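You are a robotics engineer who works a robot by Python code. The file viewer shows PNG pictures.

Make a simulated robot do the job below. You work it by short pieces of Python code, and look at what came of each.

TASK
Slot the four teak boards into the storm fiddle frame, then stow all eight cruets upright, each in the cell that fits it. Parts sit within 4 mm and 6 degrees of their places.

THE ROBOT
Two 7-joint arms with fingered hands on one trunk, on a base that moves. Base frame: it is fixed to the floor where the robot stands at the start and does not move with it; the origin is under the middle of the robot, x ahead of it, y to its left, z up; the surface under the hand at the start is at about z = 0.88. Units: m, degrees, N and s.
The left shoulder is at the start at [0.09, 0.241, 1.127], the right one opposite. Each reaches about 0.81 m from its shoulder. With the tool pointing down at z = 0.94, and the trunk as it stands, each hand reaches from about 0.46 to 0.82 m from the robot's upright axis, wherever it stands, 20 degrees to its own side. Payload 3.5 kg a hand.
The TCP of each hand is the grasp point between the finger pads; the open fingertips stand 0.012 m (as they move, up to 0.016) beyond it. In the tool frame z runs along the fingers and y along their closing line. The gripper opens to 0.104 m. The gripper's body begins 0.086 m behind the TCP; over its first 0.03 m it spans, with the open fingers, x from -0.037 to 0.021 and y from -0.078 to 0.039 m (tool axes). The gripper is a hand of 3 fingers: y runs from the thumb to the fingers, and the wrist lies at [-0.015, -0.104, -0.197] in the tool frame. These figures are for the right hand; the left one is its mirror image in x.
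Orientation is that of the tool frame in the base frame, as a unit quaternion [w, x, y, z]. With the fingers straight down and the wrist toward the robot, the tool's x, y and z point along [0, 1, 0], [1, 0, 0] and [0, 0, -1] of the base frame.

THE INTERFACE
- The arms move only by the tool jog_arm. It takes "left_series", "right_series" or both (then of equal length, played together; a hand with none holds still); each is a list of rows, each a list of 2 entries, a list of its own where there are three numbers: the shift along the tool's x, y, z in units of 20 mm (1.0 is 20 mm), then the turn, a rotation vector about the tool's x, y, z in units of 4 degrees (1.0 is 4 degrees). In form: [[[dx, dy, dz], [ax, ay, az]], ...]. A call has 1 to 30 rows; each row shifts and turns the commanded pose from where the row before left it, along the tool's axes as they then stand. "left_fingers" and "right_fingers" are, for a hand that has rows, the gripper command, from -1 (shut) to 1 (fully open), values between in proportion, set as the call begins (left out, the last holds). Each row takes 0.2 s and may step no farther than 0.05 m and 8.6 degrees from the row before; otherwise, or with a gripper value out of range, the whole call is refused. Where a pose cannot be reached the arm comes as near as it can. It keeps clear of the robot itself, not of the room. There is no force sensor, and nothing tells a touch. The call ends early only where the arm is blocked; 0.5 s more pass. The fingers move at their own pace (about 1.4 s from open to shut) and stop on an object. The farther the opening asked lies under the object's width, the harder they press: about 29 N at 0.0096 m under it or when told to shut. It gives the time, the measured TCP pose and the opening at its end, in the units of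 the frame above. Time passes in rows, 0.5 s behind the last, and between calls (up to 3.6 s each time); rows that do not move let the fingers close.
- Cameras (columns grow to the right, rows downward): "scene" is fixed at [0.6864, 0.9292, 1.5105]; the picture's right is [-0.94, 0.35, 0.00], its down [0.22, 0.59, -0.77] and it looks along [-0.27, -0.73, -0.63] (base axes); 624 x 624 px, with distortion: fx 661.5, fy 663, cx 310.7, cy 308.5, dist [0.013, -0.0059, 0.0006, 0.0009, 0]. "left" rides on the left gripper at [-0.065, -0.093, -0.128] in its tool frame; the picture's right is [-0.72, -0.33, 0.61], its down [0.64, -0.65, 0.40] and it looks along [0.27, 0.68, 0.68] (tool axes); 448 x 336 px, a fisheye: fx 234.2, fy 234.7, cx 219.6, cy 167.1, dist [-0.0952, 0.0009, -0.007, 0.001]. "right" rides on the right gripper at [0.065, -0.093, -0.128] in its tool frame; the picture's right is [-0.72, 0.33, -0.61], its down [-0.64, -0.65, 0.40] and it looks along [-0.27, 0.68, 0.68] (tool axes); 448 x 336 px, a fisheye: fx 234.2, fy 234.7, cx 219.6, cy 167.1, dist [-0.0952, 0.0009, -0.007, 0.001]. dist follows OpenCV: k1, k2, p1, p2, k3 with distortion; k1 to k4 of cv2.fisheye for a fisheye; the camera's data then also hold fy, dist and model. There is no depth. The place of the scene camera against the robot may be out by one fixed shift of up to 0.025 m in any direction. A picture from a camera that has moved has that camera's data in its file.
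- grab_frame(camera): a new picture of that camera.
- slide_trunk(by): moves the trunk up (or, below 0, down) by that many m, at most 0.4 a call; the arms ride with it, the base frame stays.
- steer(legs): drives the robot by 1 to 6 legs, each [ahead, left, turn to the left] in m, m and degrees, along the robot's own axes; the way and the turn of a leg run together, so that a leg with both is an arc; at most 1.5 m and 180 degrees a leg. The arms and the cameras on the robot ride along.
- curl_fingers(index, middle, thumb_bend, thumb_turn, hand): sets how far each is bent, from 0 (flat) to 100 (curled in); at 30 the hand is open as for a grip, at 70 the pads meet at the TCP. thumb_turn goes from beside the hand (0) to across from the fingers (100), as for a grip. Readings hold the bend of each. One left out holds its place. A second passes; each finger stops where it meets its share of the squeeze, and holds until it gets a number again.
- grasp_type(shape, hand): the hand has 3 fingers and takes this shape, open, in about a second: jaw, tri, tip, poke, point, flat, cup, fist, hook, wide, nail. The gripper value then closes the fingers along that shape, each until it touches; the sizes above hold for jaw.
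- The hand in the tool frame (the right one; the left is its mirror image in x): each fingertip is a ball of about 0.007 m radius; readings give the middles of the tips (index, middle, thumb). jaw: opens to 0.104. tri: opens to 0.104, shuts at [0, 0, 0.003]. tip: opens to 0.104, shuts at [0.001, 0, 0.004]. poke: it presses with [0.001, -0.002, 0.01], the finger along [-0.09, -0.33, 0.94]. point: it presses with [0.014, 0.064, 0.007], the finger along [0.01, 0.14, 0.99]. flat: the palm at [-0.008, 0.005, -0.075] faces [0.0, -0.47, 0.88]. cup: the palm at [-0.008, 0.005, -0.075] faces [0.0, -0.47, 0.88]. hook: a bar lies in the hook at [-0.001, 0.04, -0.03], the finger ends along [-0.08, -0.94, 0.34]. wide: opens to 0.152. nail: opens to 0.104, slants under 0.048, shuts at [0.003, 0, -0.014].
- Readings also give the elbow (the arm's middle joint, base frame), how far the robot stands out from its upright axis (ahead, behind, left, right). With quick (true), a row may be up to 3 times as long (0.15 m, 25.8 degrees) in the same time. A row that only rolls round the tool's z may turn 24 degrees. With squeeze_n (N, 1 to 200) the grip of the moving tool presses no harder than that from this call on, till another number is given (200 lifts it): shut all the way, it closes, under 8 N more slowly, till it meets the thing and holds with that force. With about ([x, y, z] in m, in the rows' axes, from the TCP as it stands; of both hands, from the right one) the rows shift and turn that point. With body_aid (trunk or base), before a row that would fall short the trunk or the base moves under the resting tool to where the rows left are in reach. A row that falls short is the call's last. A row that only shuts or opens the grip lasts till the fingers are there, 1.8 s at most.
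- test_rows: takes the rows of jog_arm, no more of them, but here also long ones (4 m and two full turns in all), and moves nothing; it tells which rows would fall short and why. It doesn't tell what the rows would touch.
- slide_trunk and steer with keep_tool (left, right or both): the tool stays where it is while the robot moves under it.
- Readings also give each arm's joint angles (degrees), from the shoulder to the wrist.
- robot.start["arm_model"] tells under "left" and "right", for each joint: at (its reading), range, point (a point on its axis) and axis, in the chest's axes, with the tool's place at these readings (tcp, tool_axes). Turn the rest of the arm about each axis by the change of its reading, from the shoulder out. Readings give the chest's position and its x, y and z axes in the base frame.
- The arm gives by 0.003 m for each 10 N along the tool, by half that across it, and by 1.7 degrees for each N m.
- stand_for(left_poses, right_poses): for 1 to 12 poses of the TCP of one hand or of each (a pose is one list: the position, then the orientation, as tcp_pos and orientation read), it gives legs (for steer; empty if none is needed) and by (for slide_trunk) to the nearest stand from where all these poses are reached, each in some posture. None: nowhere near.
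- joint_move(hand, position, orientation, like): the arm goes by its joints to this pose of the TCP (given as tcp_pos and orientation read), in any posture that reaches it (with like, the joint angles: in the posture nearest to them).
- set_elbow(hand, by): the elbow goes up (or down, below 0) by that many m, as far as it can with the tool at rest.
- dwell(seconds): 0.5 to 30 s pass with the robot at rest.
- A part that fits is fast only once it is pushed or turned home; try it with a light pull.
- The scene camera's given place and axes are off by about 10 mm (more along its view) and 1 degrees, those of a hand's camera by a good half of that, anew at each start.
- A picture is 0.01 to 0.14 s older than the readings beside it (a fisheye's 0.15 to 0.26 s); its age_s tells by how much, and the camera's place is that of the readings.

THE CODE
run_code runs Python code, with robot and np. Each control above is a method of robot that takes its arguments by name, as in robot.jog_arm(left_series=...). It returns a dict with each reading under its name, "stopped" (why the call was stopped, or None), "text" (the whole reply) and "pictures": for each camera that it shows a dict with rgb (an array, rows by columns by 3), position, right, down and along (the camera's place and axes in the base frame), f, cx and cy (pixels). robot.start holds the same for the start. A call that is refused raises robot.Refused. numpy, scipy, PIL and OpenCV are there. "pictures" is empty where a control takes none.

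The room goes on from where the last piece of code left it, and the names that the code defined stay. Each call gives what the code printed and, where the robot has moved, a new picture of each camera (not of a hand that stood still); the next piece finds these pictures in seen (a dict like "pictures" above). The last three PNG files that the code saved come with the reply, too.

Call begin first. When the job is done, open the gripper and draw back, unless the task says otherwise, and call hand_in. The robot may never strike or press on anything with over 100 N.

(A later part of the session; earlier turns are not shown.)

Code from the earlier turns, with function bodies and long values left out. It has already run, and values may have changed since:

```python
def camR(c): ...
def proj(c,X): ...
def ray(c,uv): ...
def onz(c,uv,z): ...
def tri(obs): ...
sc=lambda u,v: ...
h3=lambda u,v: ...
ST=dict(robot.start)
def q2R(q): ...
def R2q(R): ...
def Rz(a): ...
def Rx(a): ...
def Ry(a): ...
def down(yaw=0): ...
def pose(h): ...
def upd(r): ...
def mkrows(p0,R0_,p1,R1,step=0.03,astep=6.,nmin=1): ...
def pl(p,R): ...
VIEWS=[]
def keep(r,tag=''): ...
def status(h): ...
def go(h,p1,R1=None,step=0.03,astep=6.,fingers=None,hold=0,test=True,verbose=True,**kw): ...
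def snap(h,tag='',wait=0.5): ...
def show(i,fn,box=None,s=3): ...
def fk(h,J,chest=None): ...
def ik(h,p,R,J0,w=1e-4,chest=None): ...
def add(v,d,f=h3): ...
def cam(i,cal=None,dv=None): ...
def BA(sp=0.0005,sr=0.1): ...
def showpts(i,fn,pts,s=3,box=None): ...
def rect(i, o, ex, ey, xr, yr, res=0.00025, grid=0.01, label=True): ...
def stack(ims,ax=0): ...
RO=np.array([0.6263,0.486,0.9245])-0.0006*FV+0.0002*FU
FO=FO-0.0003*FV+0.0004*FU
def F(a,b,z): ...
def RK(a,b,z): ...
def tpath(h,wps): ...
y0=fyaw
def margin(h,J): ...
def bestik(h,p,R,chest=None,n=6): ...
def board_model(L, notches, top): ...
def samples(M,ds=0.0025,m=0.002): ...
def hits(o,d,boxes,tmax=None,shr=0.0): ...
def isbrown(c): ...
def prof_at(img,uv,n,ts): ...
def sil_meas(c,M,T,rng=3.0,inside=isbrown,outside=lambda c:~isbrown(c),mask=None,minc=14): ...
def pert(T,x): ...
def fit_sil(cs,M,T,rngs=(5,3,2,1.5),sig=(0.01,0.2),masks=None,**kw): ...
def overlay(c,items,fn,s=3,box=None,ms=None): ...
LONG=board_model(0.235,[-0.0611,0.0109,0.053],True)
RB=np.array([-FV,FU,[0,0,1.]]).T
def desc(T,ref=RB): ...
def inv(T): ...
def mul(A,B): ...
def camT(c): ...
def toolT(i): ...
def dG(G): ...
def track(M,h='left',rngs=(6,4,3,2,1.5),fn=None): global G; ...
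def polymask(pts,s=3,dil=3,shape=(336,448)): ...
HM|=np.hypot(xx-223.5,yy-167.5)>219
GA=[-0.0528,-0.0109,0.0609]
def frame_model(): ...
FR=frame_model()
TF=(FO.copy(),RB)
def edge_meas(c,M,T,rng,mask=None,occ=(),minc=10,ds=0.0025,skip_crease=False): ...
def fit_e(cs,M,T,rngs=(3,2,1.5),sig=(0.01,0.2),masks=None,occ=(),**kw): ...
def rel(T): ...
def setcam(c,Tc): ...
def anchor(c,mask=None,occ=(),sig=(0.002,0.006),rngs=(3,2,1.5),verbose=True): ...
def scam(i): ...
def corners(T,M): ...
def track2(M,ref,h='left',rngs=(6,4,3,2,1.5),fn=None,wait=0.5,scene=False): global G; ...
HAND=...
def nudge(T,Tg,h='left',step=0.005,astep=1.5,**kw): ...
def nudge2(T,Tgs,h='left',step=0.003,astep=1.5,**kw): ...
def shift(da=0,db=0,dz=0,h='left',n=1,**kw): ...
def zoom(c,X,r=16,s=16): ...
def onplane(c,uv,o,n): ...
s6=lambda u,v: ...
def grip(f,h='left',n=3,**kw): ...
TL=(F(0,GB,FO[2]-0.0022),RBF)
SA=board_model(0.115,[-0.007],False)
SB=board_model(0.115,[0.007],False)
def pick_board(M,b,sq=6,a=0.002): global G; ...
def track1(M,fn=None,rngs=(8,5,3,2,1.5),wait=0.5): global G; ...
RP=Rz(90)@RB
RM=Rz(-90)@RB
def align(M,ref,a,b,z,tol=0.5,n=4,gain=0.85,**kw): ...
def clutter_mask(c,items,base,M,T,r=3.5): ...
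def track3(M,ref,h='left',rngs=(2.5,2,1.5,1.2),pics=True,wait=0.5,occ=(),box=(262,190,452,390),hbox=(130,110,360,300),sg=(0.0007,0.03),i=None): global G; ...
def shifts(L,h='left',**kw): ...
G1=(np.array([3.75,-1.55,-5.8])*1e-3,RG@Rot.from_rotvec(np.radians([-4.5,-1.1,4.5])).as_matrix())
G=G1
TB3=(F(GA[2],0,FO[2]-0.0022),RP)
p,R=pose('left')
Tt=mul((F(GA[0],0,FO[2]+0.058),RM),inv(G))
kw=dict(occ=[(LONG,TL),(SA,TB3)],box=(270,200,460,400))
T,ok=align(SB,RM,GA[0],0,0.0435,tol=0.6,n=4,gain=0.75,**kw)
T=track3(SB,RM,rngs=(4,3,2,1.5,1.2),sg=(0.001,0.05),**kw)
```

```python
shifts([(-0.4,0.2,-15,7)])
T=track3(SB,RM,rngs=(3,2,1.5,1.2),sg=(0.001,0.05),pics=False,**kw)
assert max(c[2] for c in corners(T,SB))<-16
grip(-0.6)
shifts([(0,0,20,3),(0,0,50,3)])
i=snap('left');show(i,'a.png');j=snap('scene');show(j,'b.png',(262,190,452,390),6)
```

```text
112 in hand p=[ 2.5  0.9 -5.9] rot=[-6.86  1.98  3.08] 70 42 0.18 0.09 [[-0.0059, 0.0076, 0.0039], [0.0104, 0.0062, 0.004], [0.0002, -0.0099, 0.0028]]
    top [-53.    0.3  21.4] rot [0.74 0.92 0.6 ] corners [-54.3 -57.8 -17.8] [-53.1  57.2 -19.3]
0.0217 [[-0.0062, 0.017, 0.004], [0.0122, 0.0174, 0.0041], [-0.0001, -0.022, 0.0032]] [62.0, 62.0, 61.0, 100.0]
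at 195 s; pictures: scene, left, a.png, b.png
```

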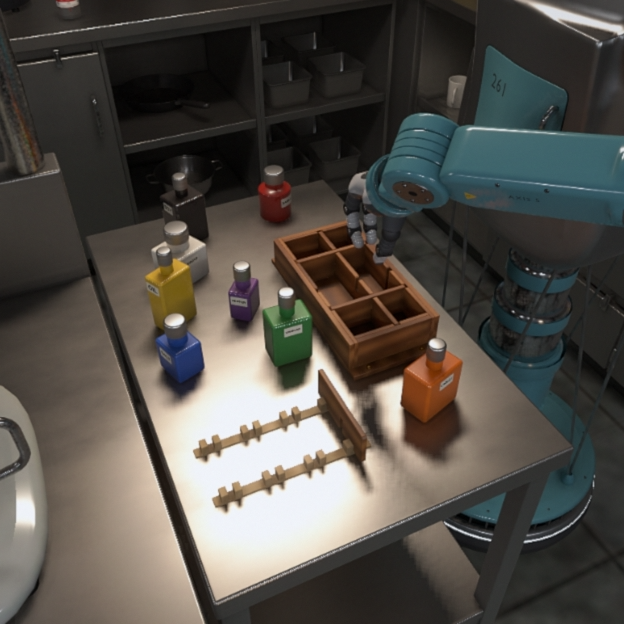

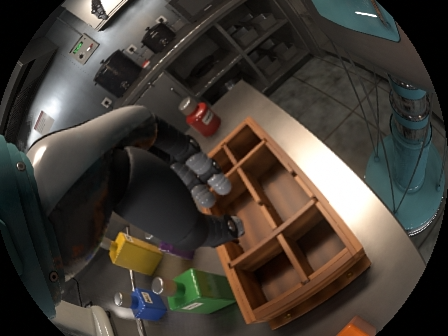

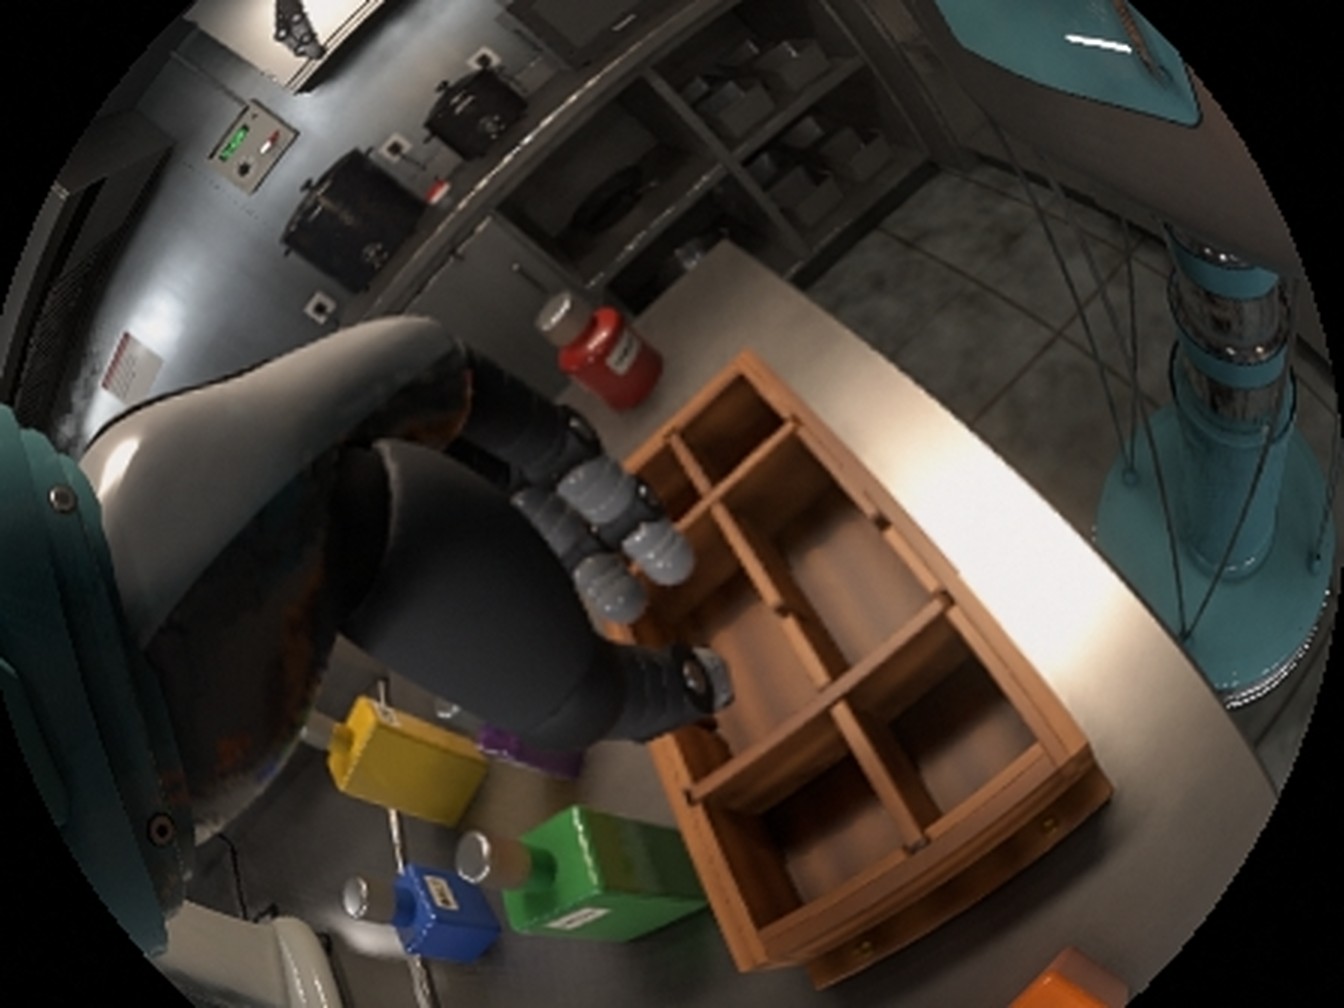

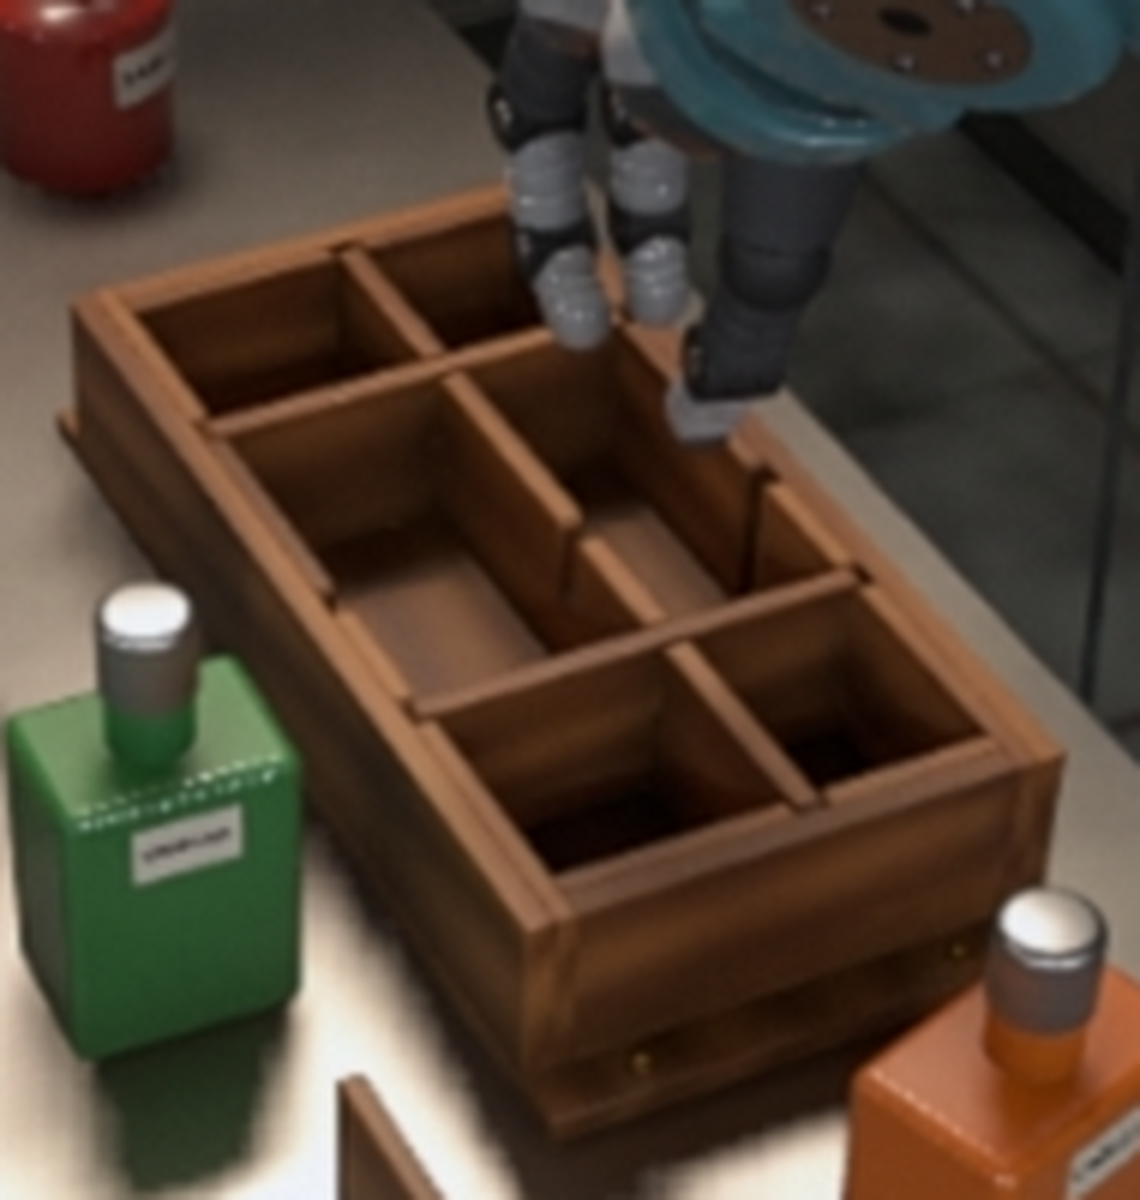

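```python
TB1=(F(GA[0],0,FO[2]-0.0022),RM)
p,R=pose('left')
go('left',[p[0],p[1],1.07],R,fingers=-0.4)
go('left',RK(0.002,0.15,1.06),down(y0),astep=7)
go('left',RK(0.002,0.15,0.965),down(y0))
i=snap('left')
T,info,ms=fit_e([cam(i)],SA,(RK(0,.15,RO[2]),RB),masks=[HM],rngs=(4,3,2,1.5));print(((T[0]-RK(0,.15,RO[2]))*1000).round(1),desc(T),info)
assert np.linalg.norm(T[0]-RK(0,.15,RO[2]))<0.004
pick_board(SA,0.15)
for k in range(2): T=track1(SA,'a.png',wait=1.0)
```

```text
left p=[0.3684 0.3215 1.0709] rv=[ -5.5  -4.  -88.5] w=0.028 J=[107.5, 56.3, -99.4, 108.3, 126.8, -55.9, -47.1] el=[0.1901, 0.643, 1.266] err mm [-1.4  1.1  0.9] deg [ 0.2 -0.1  0. ]
left p=[0.477  0.4732 1.0581] rv=[ 0.  -0.3  3.9] w=0.028 J=[123.0, 60.7, -117.9, 110.7, 68.1, -59.8, 61.1] el=[0.1573, 0.6609, 1.2875] err mm [-0.  -0.2 -1.9] deg [ 0.  -0.3  0.1]
left p=[0.4759 0.4734 0.964 ] rv=[-0.2  0.   3.8] w=0.0277 J=[112.0, 58.4, -123.3, 109.0, 54.0, -50.3, 71.5] el=[0.1749, 0.6521, 1.262] err mm [-1.1 -0.  -1. ] deg [-0.2 -0.  -0. ]
[ 0.7  1.9 -1.4] p=[0.4776 0.4773 0.9231] rot(about a,u,z)=[-2.23  0.18  0.06] {'n': 149, 'med': 0.15, 'sd': array([0.28, 0.11, 0.49, 0.34, 0.19, 0.19])}
left p=[0.4796 0.4735 0.9355] rv=[-0.2  0.1  3.8] w=0.0277 J=[107.4, 57.1, -123.2, 106.7, 49.9, -47.9, 74.3] el=[0.1843, 0.6504, 1.2483] err mm [2.1 0.1 0.5] deg [-0.2  0.1 -0. ]
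left p=[0.4762 0.4734 0.9184] rv=[0.3 0.  3.8] w=0.0277 J=[104.7, 56.7, -123.0, 106.4, 46.3, -47.5, 76.7] el=[0.1862, 0.6471, 1.2393] err mm [-1.3 -0.  -0.1] deg [ 0.3  0.  -0. ]
0.0022 [[-0.0049, 0.0071, 0.004], [0.0113, 0.0075, 0.0034], [0.0001, -0.0082, 0.0019]] [70.0, 70.0, 69.0, 100.0]
in hand p=[ 3.4  0.8 -5.7] rot=[-3.46 -0.4   0.3 ] {'n': 102, 'med': 0.18, 'sd': array([0.42, 0.1 , 0.52, 0.35, 0.26, 0.27])} [[-0.0049, 0.0071, 0.004], [0.0113, 0.0075, 0.0034], [0.0001, -0.0082, 0.0019]]
118 in hand p=[ 3.3 -0.4 -7.2] rot=[-2.89 -2.77 -0.49] 109 0.17 [[-0.0065, 0.0082, 0.0032], [0.0113, 0.0075, 0.0034], [0.0001, -0.0082, 0.0019]]
119 in hand p=[ 3.3 -0.5 -7.2] rot=[-2.85 -2.84 -0.54] 110 0.18 [[-0.0065, 0.0082, 0.0032], [0.0113, 0.0075, 0.0034], [0.0001, -0.0082, 0.0019]]
at 210 s; pictures: scene, left, a.png
```

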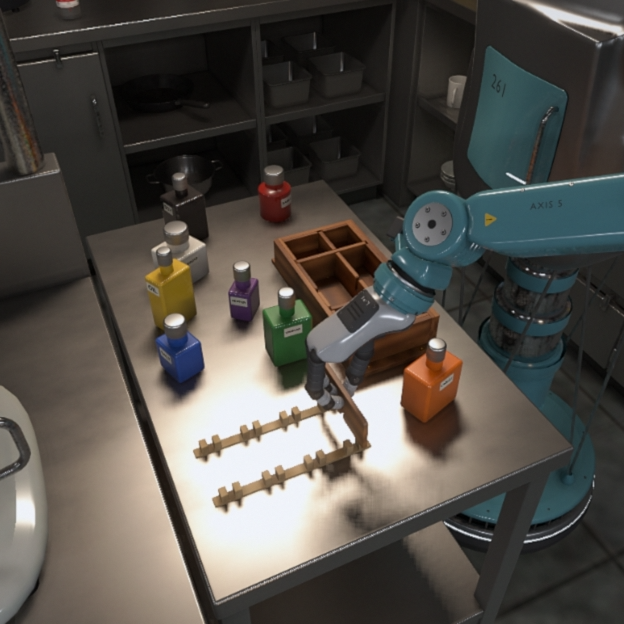

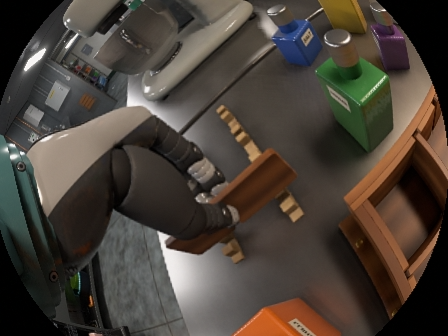

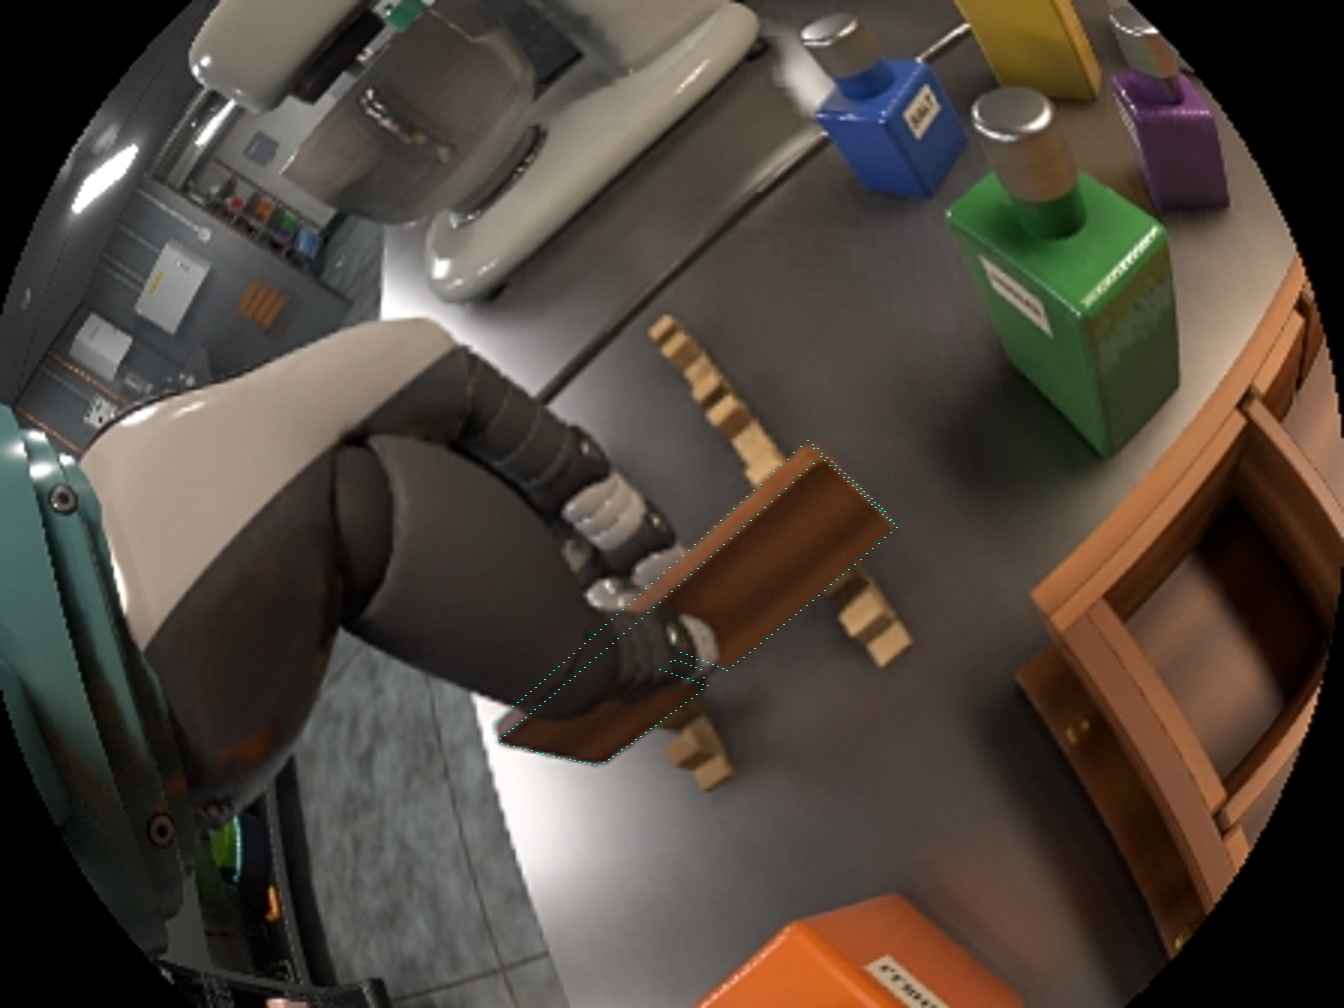

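```python
p,R=pose('left')
go('left',[p[0],p[1],1.07],R,step=0.025)
go('left',[0.41,0.31,1.07],down(y0+45),step=0.025)
T=track1(SA,rngs=(3,2,1.5))
Ta=mul((F(GA[1],0,1.05),RP),inv(G));Tb=mul((F(GA[1],0,FO[2]+0.02),RP),inv(G))
print(tpath('left',[Ta,Tb]))
cp=np.array(ST['chest position']);cR=np.array(ST['chest axes']).T
for nm,ch in [('now',(cp,cR)),('up.05',(cp+[-0.015,0,0.049],Ry(4))),('back.04',(cp+[-0.04,0,0],cR)),('turn10',(cp,Rz(10)@cR))]:
    print(nm,bestik('left',*Tb,ch,3))
```

```text
left p=[0.4776 0.4729 1.0709] rv=[0.4 0.4 3.9] w=0.002 J=[125.7, 59.7, -118.4, 109.8, 71.2, -61.3, 59.4] el=[0.1604, 0.6596, 1.3007] err mm [0.9 0.3 0.9] deg [0.1 0.4 0.1]
left p=[0.4083 0.31   1.0686] rv=[-0.3 -0.2 48.8] w=0.002 J=[121.6, 23.0, -110.3, 112.5, 81.2, -98.1, 133.6] el=[0.2656, 0.5028, 1.339] err mm [-1.7  0.  -1.4] deg [-0.2 -0.3 -0. ]
120 in hand p=[ 2.2  1.  -5.7] rot=[-3.94 -0.36  1.38] 105 0.21 [[-0.0065, 0.0082, 0.0032], [0.0113, 0.0075, 0.0034], [0.0001, -0.0082, 0.0019]]
('every row is in reach', 2)
now (np.float64(0.00752), array([  95.,    7., -106.,   88.,   85., -115.,  172.]), np.float64(0.099))
up.05 (np.float64(0.00198), array([  97.,   -0., -124.,   81.,   93.,  -98.,  171.]), np.float64(0.002))
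back.04 (np.float64(0.00174), array([ 107.,   -1., -125.,   78.,   99.,  -99.,  165.]), np.float64(0.001))
turn10 (np.float64(0.00193), array([ 106.,  -10., -121.,   78.,   97., -100.,  165.]), np.float64(0.001))
at 215 s; pictures: scene, left
```

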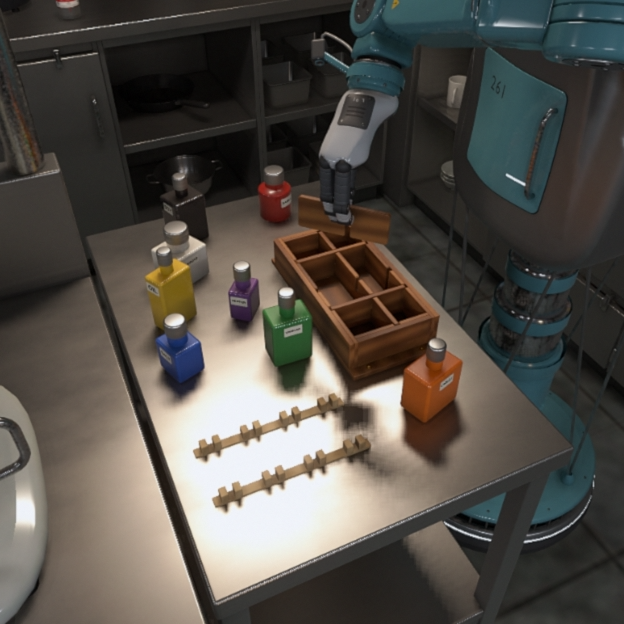

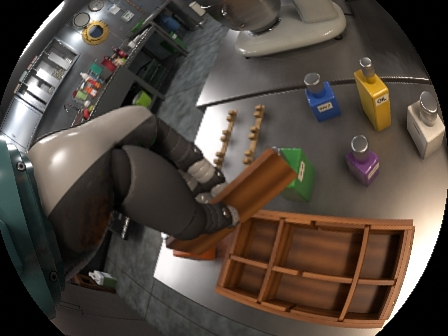

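```python
r=upd(robot.steer(legs=[[-0.05,0,0]],keep_tool='left'));print(r['stopped'],status('left'),ST['robot x, y, heading'])
go('left',*Ta,step=0.02,astep=5)
Tt=mul((F(GA[1],0,FO[2]+0.058),RP),inv(G))
go('left',*Tt,step=0.015)
kw=dict(occ=[(LONG,TL),(SA,TB3),(SB,TB1)],box=(262,190,452,390))
T=track3(SA,RP,rngs=(5,4,3,2,1.5,1.2),sg=(0.0015,0.06),**kw)
```

```text
None left p=[0.4095 0.3094 1.0693] rv=[-0.1 -0.1 48.7] w=0.002 J=[119.6, 20.7, -111.7, 100.6, 78.7, -94.6, 124.8] el=[0.2248, 0.4913, 1.3327] [-0.1067, 0.1707, 0.0]
left p=[0.378  0.2801 1.0432] rv=[ 3.5 -2.8 92.5] w=0.002 J=[116.5, 1.5, -118.1, 78.4, 103.2, -107.8, 159.5] el=[0.2395, 0.3925, 1.3199] err mm [ 1.4  1.5 -1.1] deg [ 0.1 -0.   0.1]
left p=[0.3758 0.277  0.9827] rv=[ 3.4 -2.9 92.4] w=0.002 J=[109.2, -0.3, -121.3, 76.8, 99.3, -102.8, 162.1] el=[0.2469, 0.3833, 1.2854] err mm [-0.8 -1.6  1.5] deg [ 0.1 -0.1 -0. ]
121 in hand p=[ 2.5  0.1 -6.5] rot=[-3.52 -2.1   0.34] 66 44 0.11 0.37 [[-0.0065, 0.0082, 0.0032], [0.0113, 0.0075, 0.0034], [0.0001, -0.0082, 0.0019]]
    top [-8.6 -0.  58.2] rot [ 2.36 -0.   -1.21] corners [-9.8 55.8 15.9] [ -7.3 -59.1  20.6]
at 221 s; pictures: scene, right, left, a.png, b.png
```

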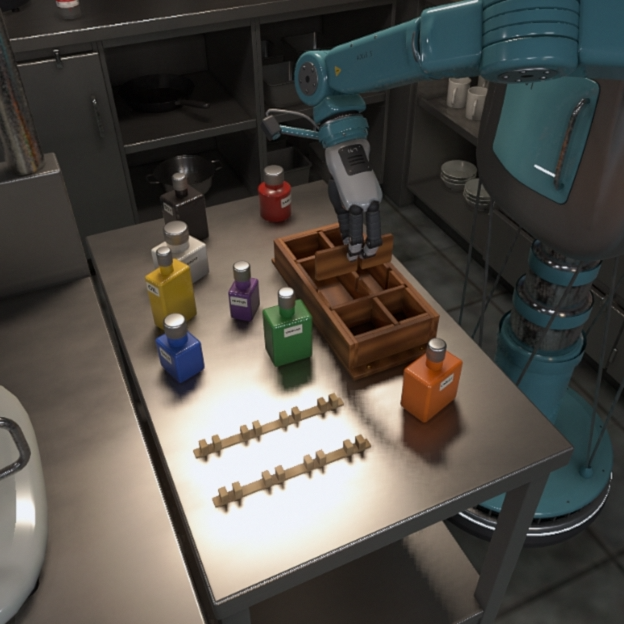

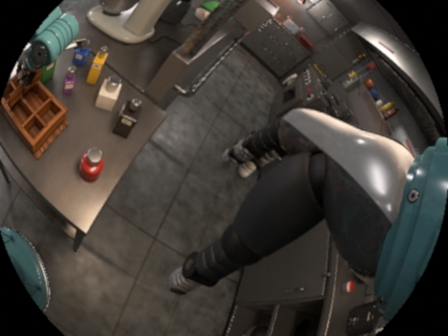

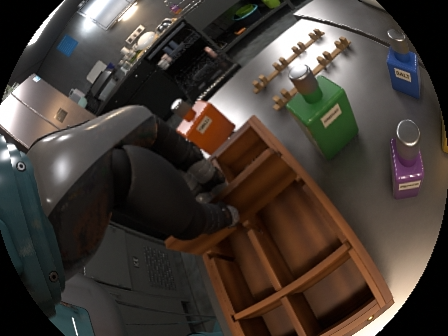

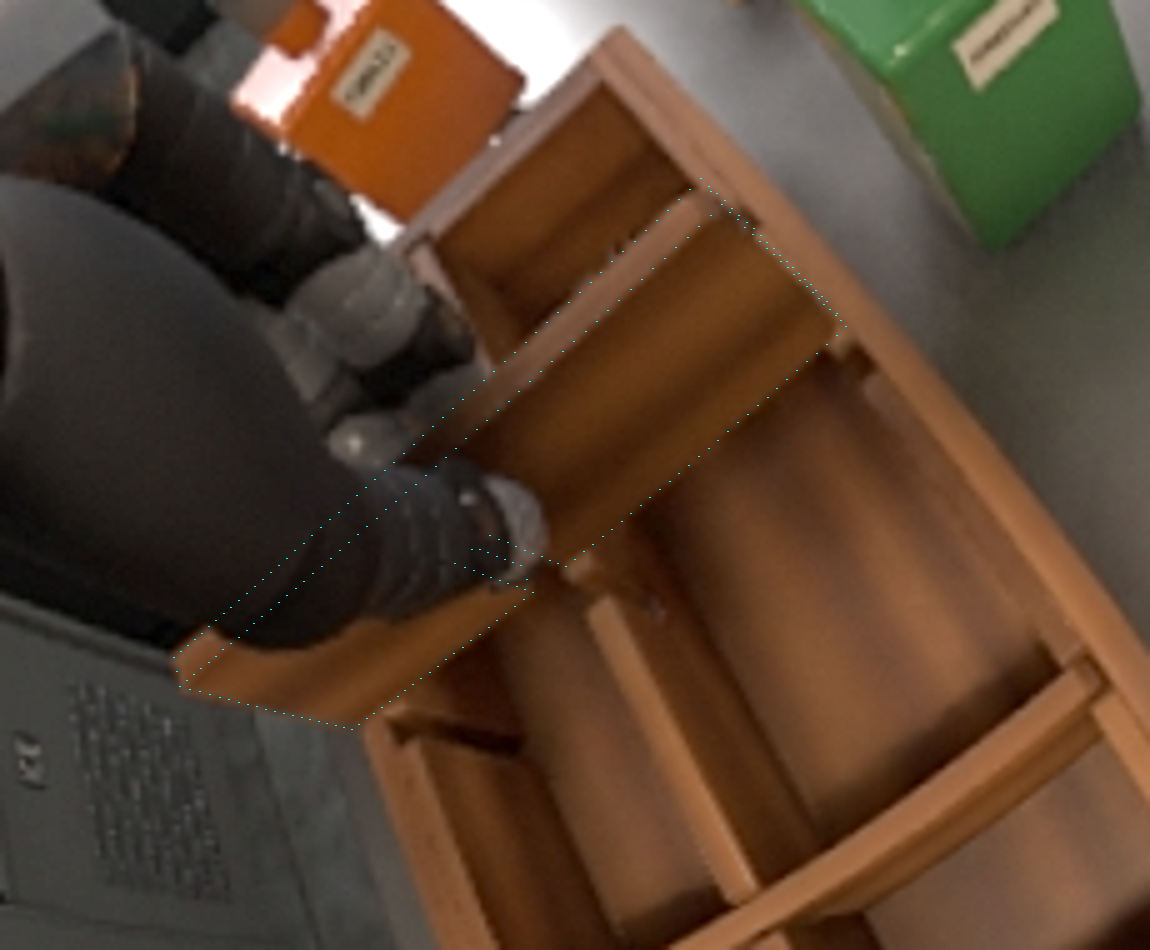

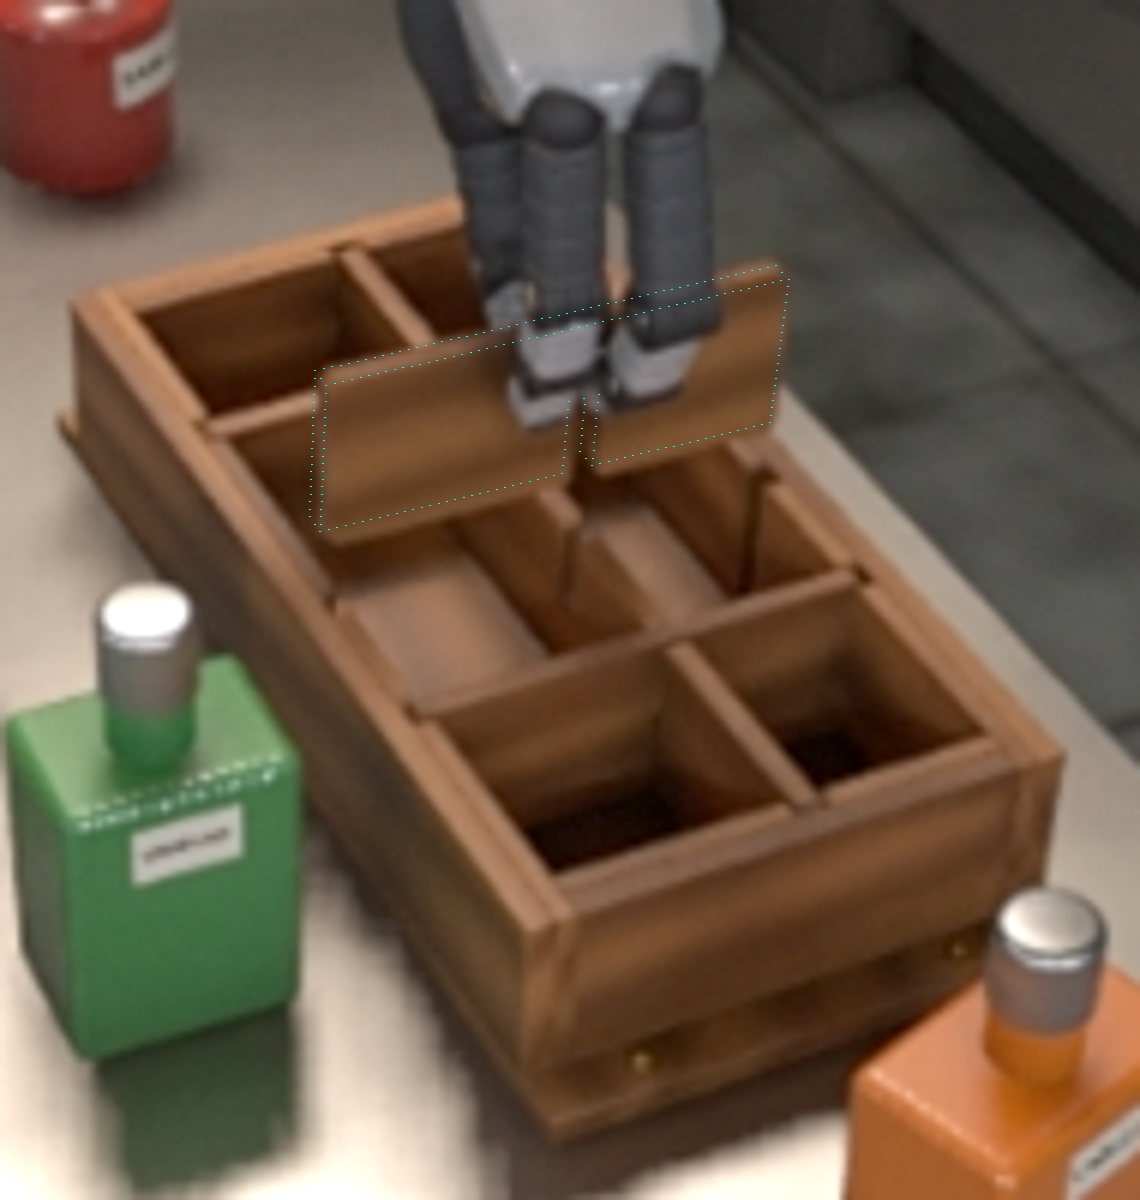

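```python
def score(c,M,T,mask,occ):
    p,R=T;Pn,D=samples(M,0.002);o=R.T@(c['position']-p);ok=~hits(o,Pn-o,M['boxes'],0.999,0.0001);X=p+Pn@R.T
    for M2,T2 in occ:
        o2=T2[1].T@(c['position']-T2[0]);ok&=~hits(o2,(X-c['position'])@T2[1],M2['boxes'],1.0,-0.0005)
    X,D=X[ok],D[ok];uv=proj(c,X);t=proj(c,X+D@R.T*1e-4)-uv;t/=np.linalg.norm(t,axis=1)[:,None];n=np.stack([-t[:,1],t[:,0]],1)
    if mask is not None:
        ok=~mask[uv[:,1].round().astype(int),uv[:,0].round().astype(int)];uv,n=uv[ok],n[ok]
    pr=prof_at(np.log(c['rgb']+12.),uv,n,np.array([-.75,.75]));g=np.linalg.norm(pr[:,1]-pr[:,0],axis=1)
    return np.mean(np.minimum(g,0.35)**0.5)
import io,contextlib
def multi(M,ref,i,n=10,sp=(0.0012,1.2),pics=True,**kw):
    global G
    rs=np.random.RandomState(1);Gs=G;res=[]
    for k in range(n):
        G=pert(Gs,np.r_[rs.randn(3)*sp[0],np.radians(rs.randn(3)*sp[1])]*(k>0))
        with contextlib.redirect_stdout(io.StringIO()): T=track3(M,ref,i=i,pics=False,rngs=(2,1.5,1.2),sg=(0.002,0.06),**kw)
        Tt=mul(T,inv(G));c2=setcam(cam(i),mul(mul(Tt,inv(toolT(i))),camT(cam(i))))
        s1=score(c2,M,T,HM,[(FR,TF)]);s2=score(scam(i+1),M,T,None,[(FR,TF),(HAND,Tt)])
        res.append((s1+s2,s1,s2,G))
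    res.sort(key=lambda t:-t[0])
    for r_ in res[:4]: print('  ',np.round(r_[:3],3),dG(r_[3]))
    G=res[0][3]
    return track3(M,ref,i=i,pics=pics,rngs=(1.2,),**kw)
T=multi(SA,RP,121,n=14,**kw)
```

```text
[1.067 0.558 0.509] in hand p=[ 3.1  0.2 -6.4] rot=[-3.54 -2.21  0.21]
   [1.066 0.555 0.511] in hand p=[ 2.6  0.1 -6.5] rot=[-3.51 -2.12  0.32]
   [1.065 0.555 0.51 ] in hand p=[ 2.6  0.1 -6.5] rot=[-3.53 -2.11  0.33]
   [1.065 0.555 0.51 ] in hand p=[ 2.5  0.1 -6.5] rot=[-3.52 -2.09  0.33]
121 in hand p=[ 2.9  0.2 -6.4] rot=[-3.53 -2.21  0.24] 63 45 0.11 0.34 [[-0.0065, 0.0082, 0.0032], [0.0113, 0.0075, 0.0034], [0.0001, -0.0082, 0.0019]]
    top [-8.7  0.3 58.1] rot [ 2.47 -0.01 -1.31] corners [-10.   56.   15.7] [ -7.3 -58.9  20.6]
at 221 s; pictures: a.png, b.png
```

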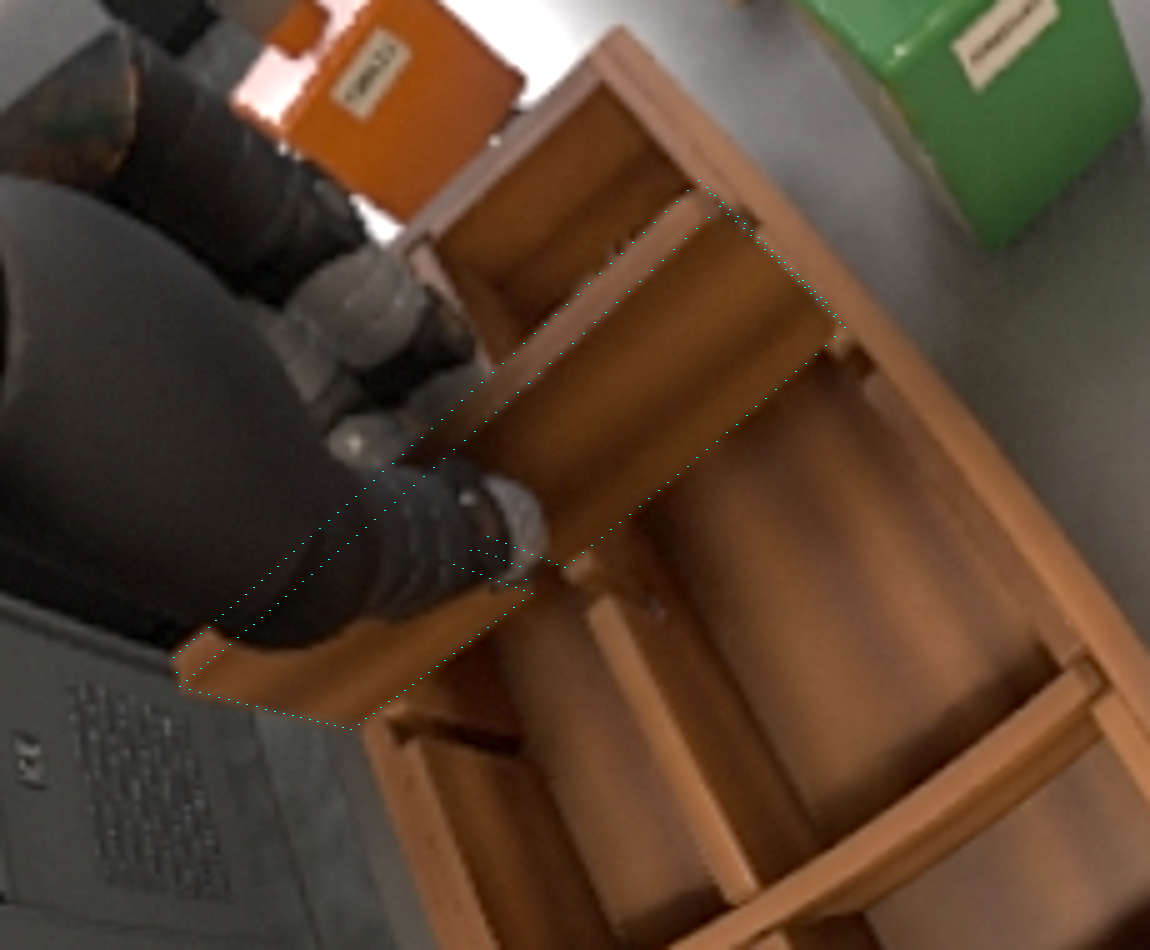

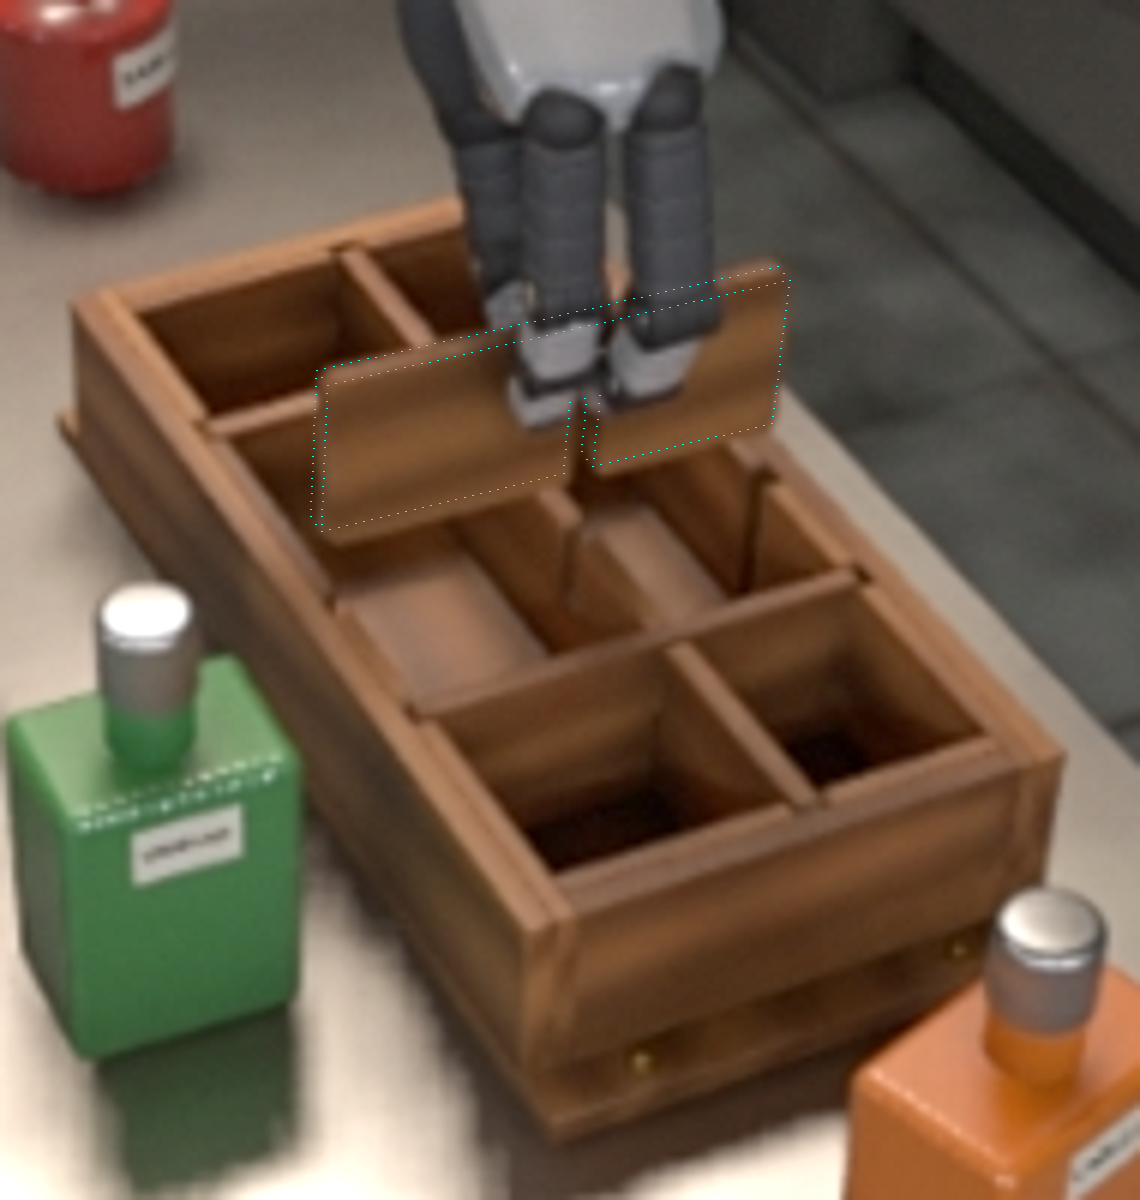

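```python
br=lambda im:im.point(lambda x:min(255,int(255*(x/200)**0.8)))
bx=(305,228,405,292)
stack([br(overlay(scam(122),[(SA,T,(0,255,255))],None,11,bx)),br(overlay(scam(122),[],None,11,bx))]).save('a.png')
```

```text
at 221 s; pictures: a.png
```

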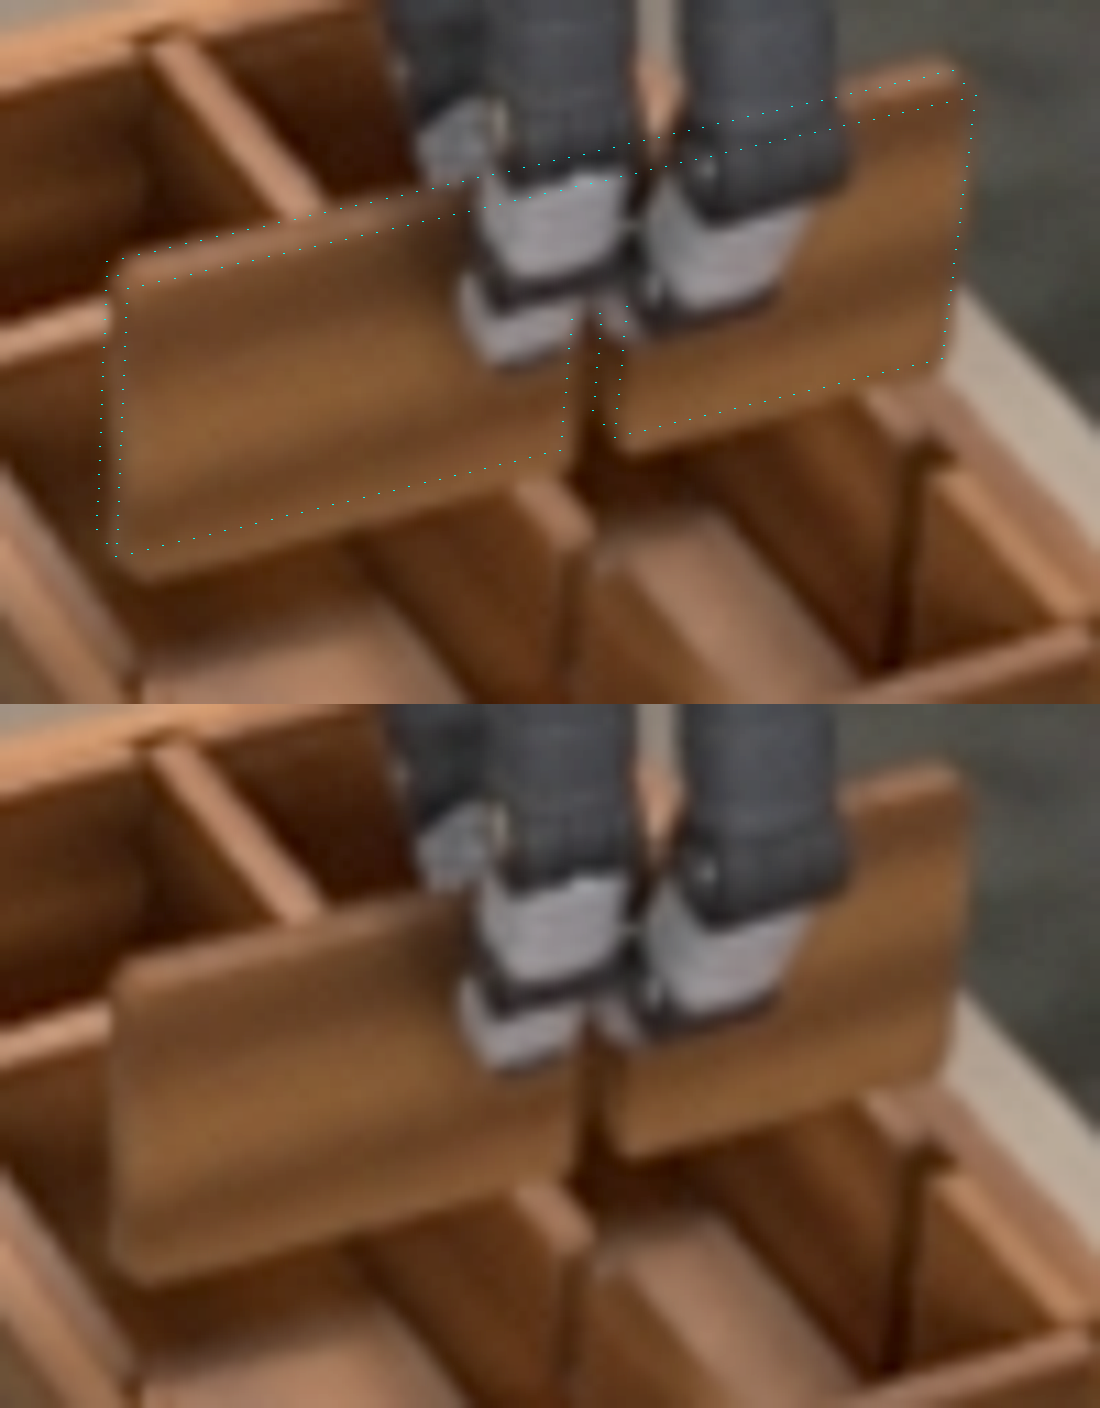

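```python
def scaled(M,H):
    s=np.array([1,1,H/0.04]);return dict(E=[(a*s,b*s) for a,b in M['E']],boxes=[(a*s,b*s) for a,b in M['boxes']],L=M['L'],H=H)
def corners(T,M):
    L=M['L']/2;return [rel((T[0]+T[1]@np.array([x,0,-M.get('H',0.04)]),None)).round(1) for x in(-L,L)]
Gk=G
for H in (0.041,0.042,0.043):
    print(H);G=Gk;T=multi(scaled(SA,H),RP,121,n=3,pics=False,**kw)
    G=G1;T=multi(scaled(SA,H),RP,94,n=3,pics=False,occ=[(LONG,TL)])
G=Gk
```

```text
0.041
   [1.043 0.559 0.485] in hand p=[ 2.7  0.1 -6.6] rot=[-2.56 -1.84  0.54]
   [1.043 0.559 0.484] in hand p=[ 2.7  0.1 -6.6] rot=[-2.53 -1.84  0.55]
   [1.036 0.557 0.479] in hand p=[ 3.3  0.2 -6.5] rot=[-2.56 -1.98  0.39]
121 in hand p=[ 2.7  0.1 -6.6] rot=[-2.55 -1.83  0.54] 68 43 0.11 0.35 [[-0.0065, 0.0082, 0.0032], [0.0113, 0.0075, 0.0034], [0.0001, -0.0082, 0.0019]]
    top [-8.5  0.1 58.4] rot [ 2.11  0.97 -1.  ] corners [-10.2  56.1  15.3] [ -8.1 -58.8  19.5]
   [0.984 0.476 0.508] in hand p=[ 3.8 -1.6 -6.2] rot=[-5.06 -1.26  4.96]
   [0.981 0.476 0.505] in hand p=[ 3.8 -1.6 -6.2] rot=[-5.07 -1.27  4.94]
   [0.98  0.475 0.505] in hand p=[ 3.8 -1.6 -6.2] rot=[-5.07 -1.26  4.95]
94 in hand p=[ 3.8 -1.6 -6.2] rot=[-5.07 -1.27  4.94] 63 46 0.19 0.15 [[-0.0065, 0.0082, 0.0032], [0.0113, 0.0075, 0.0034], [0.0001, -0.0082, 0.0019]]
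    top [61.4  1.  24.4] rot [ 0.32 -0.91  0.16] corners [ 62.2  58.2 -16.9] [ 61.9 -56.8 -16.3]
0.042
   [1.108 0.56  0.548] in hand p=[ 3.2  0.1 -6.6] rot=[-1.58 -1.65  0.66]
   [1.107 0.56  0.547] in hand p=[ 3.2  0.1 -6.6] rot=[-1.62 -1.67  0.63]
   [1.105 0.559 0.546] in hand p=[ 3.3  0.1 -6.6] rot=[-1.61 -1.73  0.61]
121 in hand p=[ 3.2  0.1 -6.6] rot=[-1.6  -1.65  0.65] 65 54 0.12 0.27 [[-0.0065, 0.0082, 0.0032], [0.0113, 0.0075, 0.0034], [0.0001, -0.0082, 0.0019]]
    top [-8.5  0.7 58.4] rot [ 1.95  1.92 -0.89] corners [-10.9  56.7  14.5] [ -9.  -58.2  18.3]
   [0.994 0.482 0.512] in hand p=[ 3.8 -1.6 -6.2] rot=[-4.07 -1.22  4.94]
   [0.993 0.481 0.512] in hand p=[ 3.8 -1.6 -6.2] rot=[-4.06 -1.2   4.96]
   [0.991 0.481 0.511] in hand p=[ 3.8 -1.6 -6.2] rot=[-4.07 -1.22  4.95]
94 in hand p=[ 3.8 -1.6 -6.2] rot=[-4.07 -1.22  4.94] 66 53 0.18 0.25 [[-0.0065, 0.0082, 0.0032], [0.0113, 0.0075, 0.0034], [0.0001, -0.0082, 0.0019]]
    top [61.4  1.  24.4] rot [0.32 0.1  0.15] corners [ 61.4  58.2 -17.9] [ 61.1 -56.8 -17.2]
0.043
   [1.111 0.562 0.548] in hand p=[ 3.  -0.1 -6.9] rot=[-0.8  -1.34  0.86]
   [1.11  0.563 0.547] in hand p=[ 3.1 -0.  -6.9] rot=[-0.84 -1.39  0.83]
   [1.108 0.562 0.546] in hand p=[ 3.1 -0.  -6.9] rot=[-0.83 -1.42  0.81]
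121 in hand p=[ 3.1 -0.  -6.9] rot=[-0.83 -1.38  0.82] 66 59 0.12 0.1 [[-0.0065, 0.0082, 0.0032], [0.0113, 0.0075, 0.0034], [0.0001, -0.0082, 0.0019]]
    top [-8.4  0.5 58.6] rot [ 1.69  2.69 -0.7 ] corners [-11.1  56.7  14. ] [ -9.6 -58.2  17.3]
   [1.008 0.484 0.524] in hand p=[ 3.8 -1.4 -6. ] rot=[-3.11 -1.28  4.88]
   [1.007 0.484 0.523] in hand p=[ 3.7 -1.4 -6. ] rot=[-3.11 -1.28  4.88]
   [1.005 0.483 0.523] in hand p=[ 3.7 -1.4 -6. ] rot=[-3.1  -1.29  4.88]
94 in hand p=[ 3.7 -1.4 -6.1] rot=[-3.1  -1.28  4.88] 69 50 0.14 0.22 [[-0.0065, 0.0082, 0.0032], [0.0113, 0.0075, 0.0034], [0.0001, -0.0082, 0.0019]]
    top [61.2  0.9 24.3] rot [0.43 1.06 0.08] corners [ 60.5  58.1 -19.1] [ 60.3 -56.9 -18.3]
at 221 s; pictures: none, as the robot has not moved
```

```python
SA2=scaled(SA,0.0427)
G=Gk;T=multi(SA2,RP,121,n=3,pics=False,**kw)
nudge(T,(F(GA[1],0,FO[2]+0.0475),RP))
T,ok=align(SA2,RP,GA[1],0,0.0465,tol=0.65,n=4,gain=0.7,**kw);print(ok)
T=multi(SA2,RP,len(VIEWS)-2,n=4,**kw)
```

```text
[1.108 0.562 0.546] in hand p=[ 3.   0.  -6.7] rot=[-0.99 -1.38  0.85]
   [1.108 0.562 0.546] in hand p=[ 3.1  0.  -6.7] rot=[-1.01 -1.43  0.82]
   [1.106 0.561 0.545] in hand p=[ 3.2  0.  -6.7] rot=[-1.   -1.49  0.8 ]
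121 in hand p=[ 3.1  0.  -6.7] rot=[-1.   -1.42  0.82] 65 57 0.11 0.14 [[-0.0065, 0.0082, 0.0032], [0.0113, 0.0075, 0.0034], [0.0001, -0.0082, 0.0019]]
    top [-8.5  0.5 58.5] rot [ 1.73  2.53 -0.71] corners [-11.1  56.7  14.1] [ -9.6 -58.2  17.5]
123 in hand p=[ 2.6 -0.  -6.8] rot=[-0.79 -1.2   1.08] 70 45 0.15 0.27 [[-0.0065, 0.0082, 0.0032], [0.0113, 0.0075, 0.0034], [0.0001, -0.0082, 0.0019]]
    top [-12.3  -0.1  48.5] rot [-0.06 -0.01  0.09] corners [-12.2  57.5   5.9] [-12.4 -57.5   5.7]
125 in hand p=[ 2.6 -0.  -6.8] rot=[-0.88 -1.19  1.06] 70 48 0.13 0.26 [[-0.0065, 0.0082, 0.0032], [0.0113, 0.0075, 0.0034], [0.0001, -0.0082, 0.0019]]
    top [-11.4   0.3  47.4] rot [-0.02 -0.1   0.03] corners [-11.3  57.8   4.7] [-11.4 -57.2   4.7]
True
   [1.092 0.545 0.548] in hand p=[ 2.5  0.  -6.8] rot=[-0.89 -1.2   1.06]
   [1.092 0.544 0.548] in hand p=[ 2.6  0.  -6.8] rot=[-0.92 -1.21  1.04]
   [1.092 0.544 0.548] in hand p=[ 2.6 -0.  -6.8] rot=[-0.89 -1.21  1.04]
   [1.091 0.544 0.547] in hand p=[ 2.5 -0.  -6.8] rot=[-0.89 -1.18  1.05]
125 in hand p=[ 2.6  0.  -6.8] rot=[-0.9  -1.2   1.05] 69 48 0.13 0.27 [[-0.0065, 0.0082, 0.0032], [0.0113, 0.0075, 0.0034], [0.0001, -0.0082, 0.0019]]
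    top [-11.4   0.3  47.4] rot [-0.02 -0.11  0.02] corners [-11.3  57.8   4.7] [-11.3 -57.2   4.7]
at 223 s; pictures: scene, left, a.png, b.png
```

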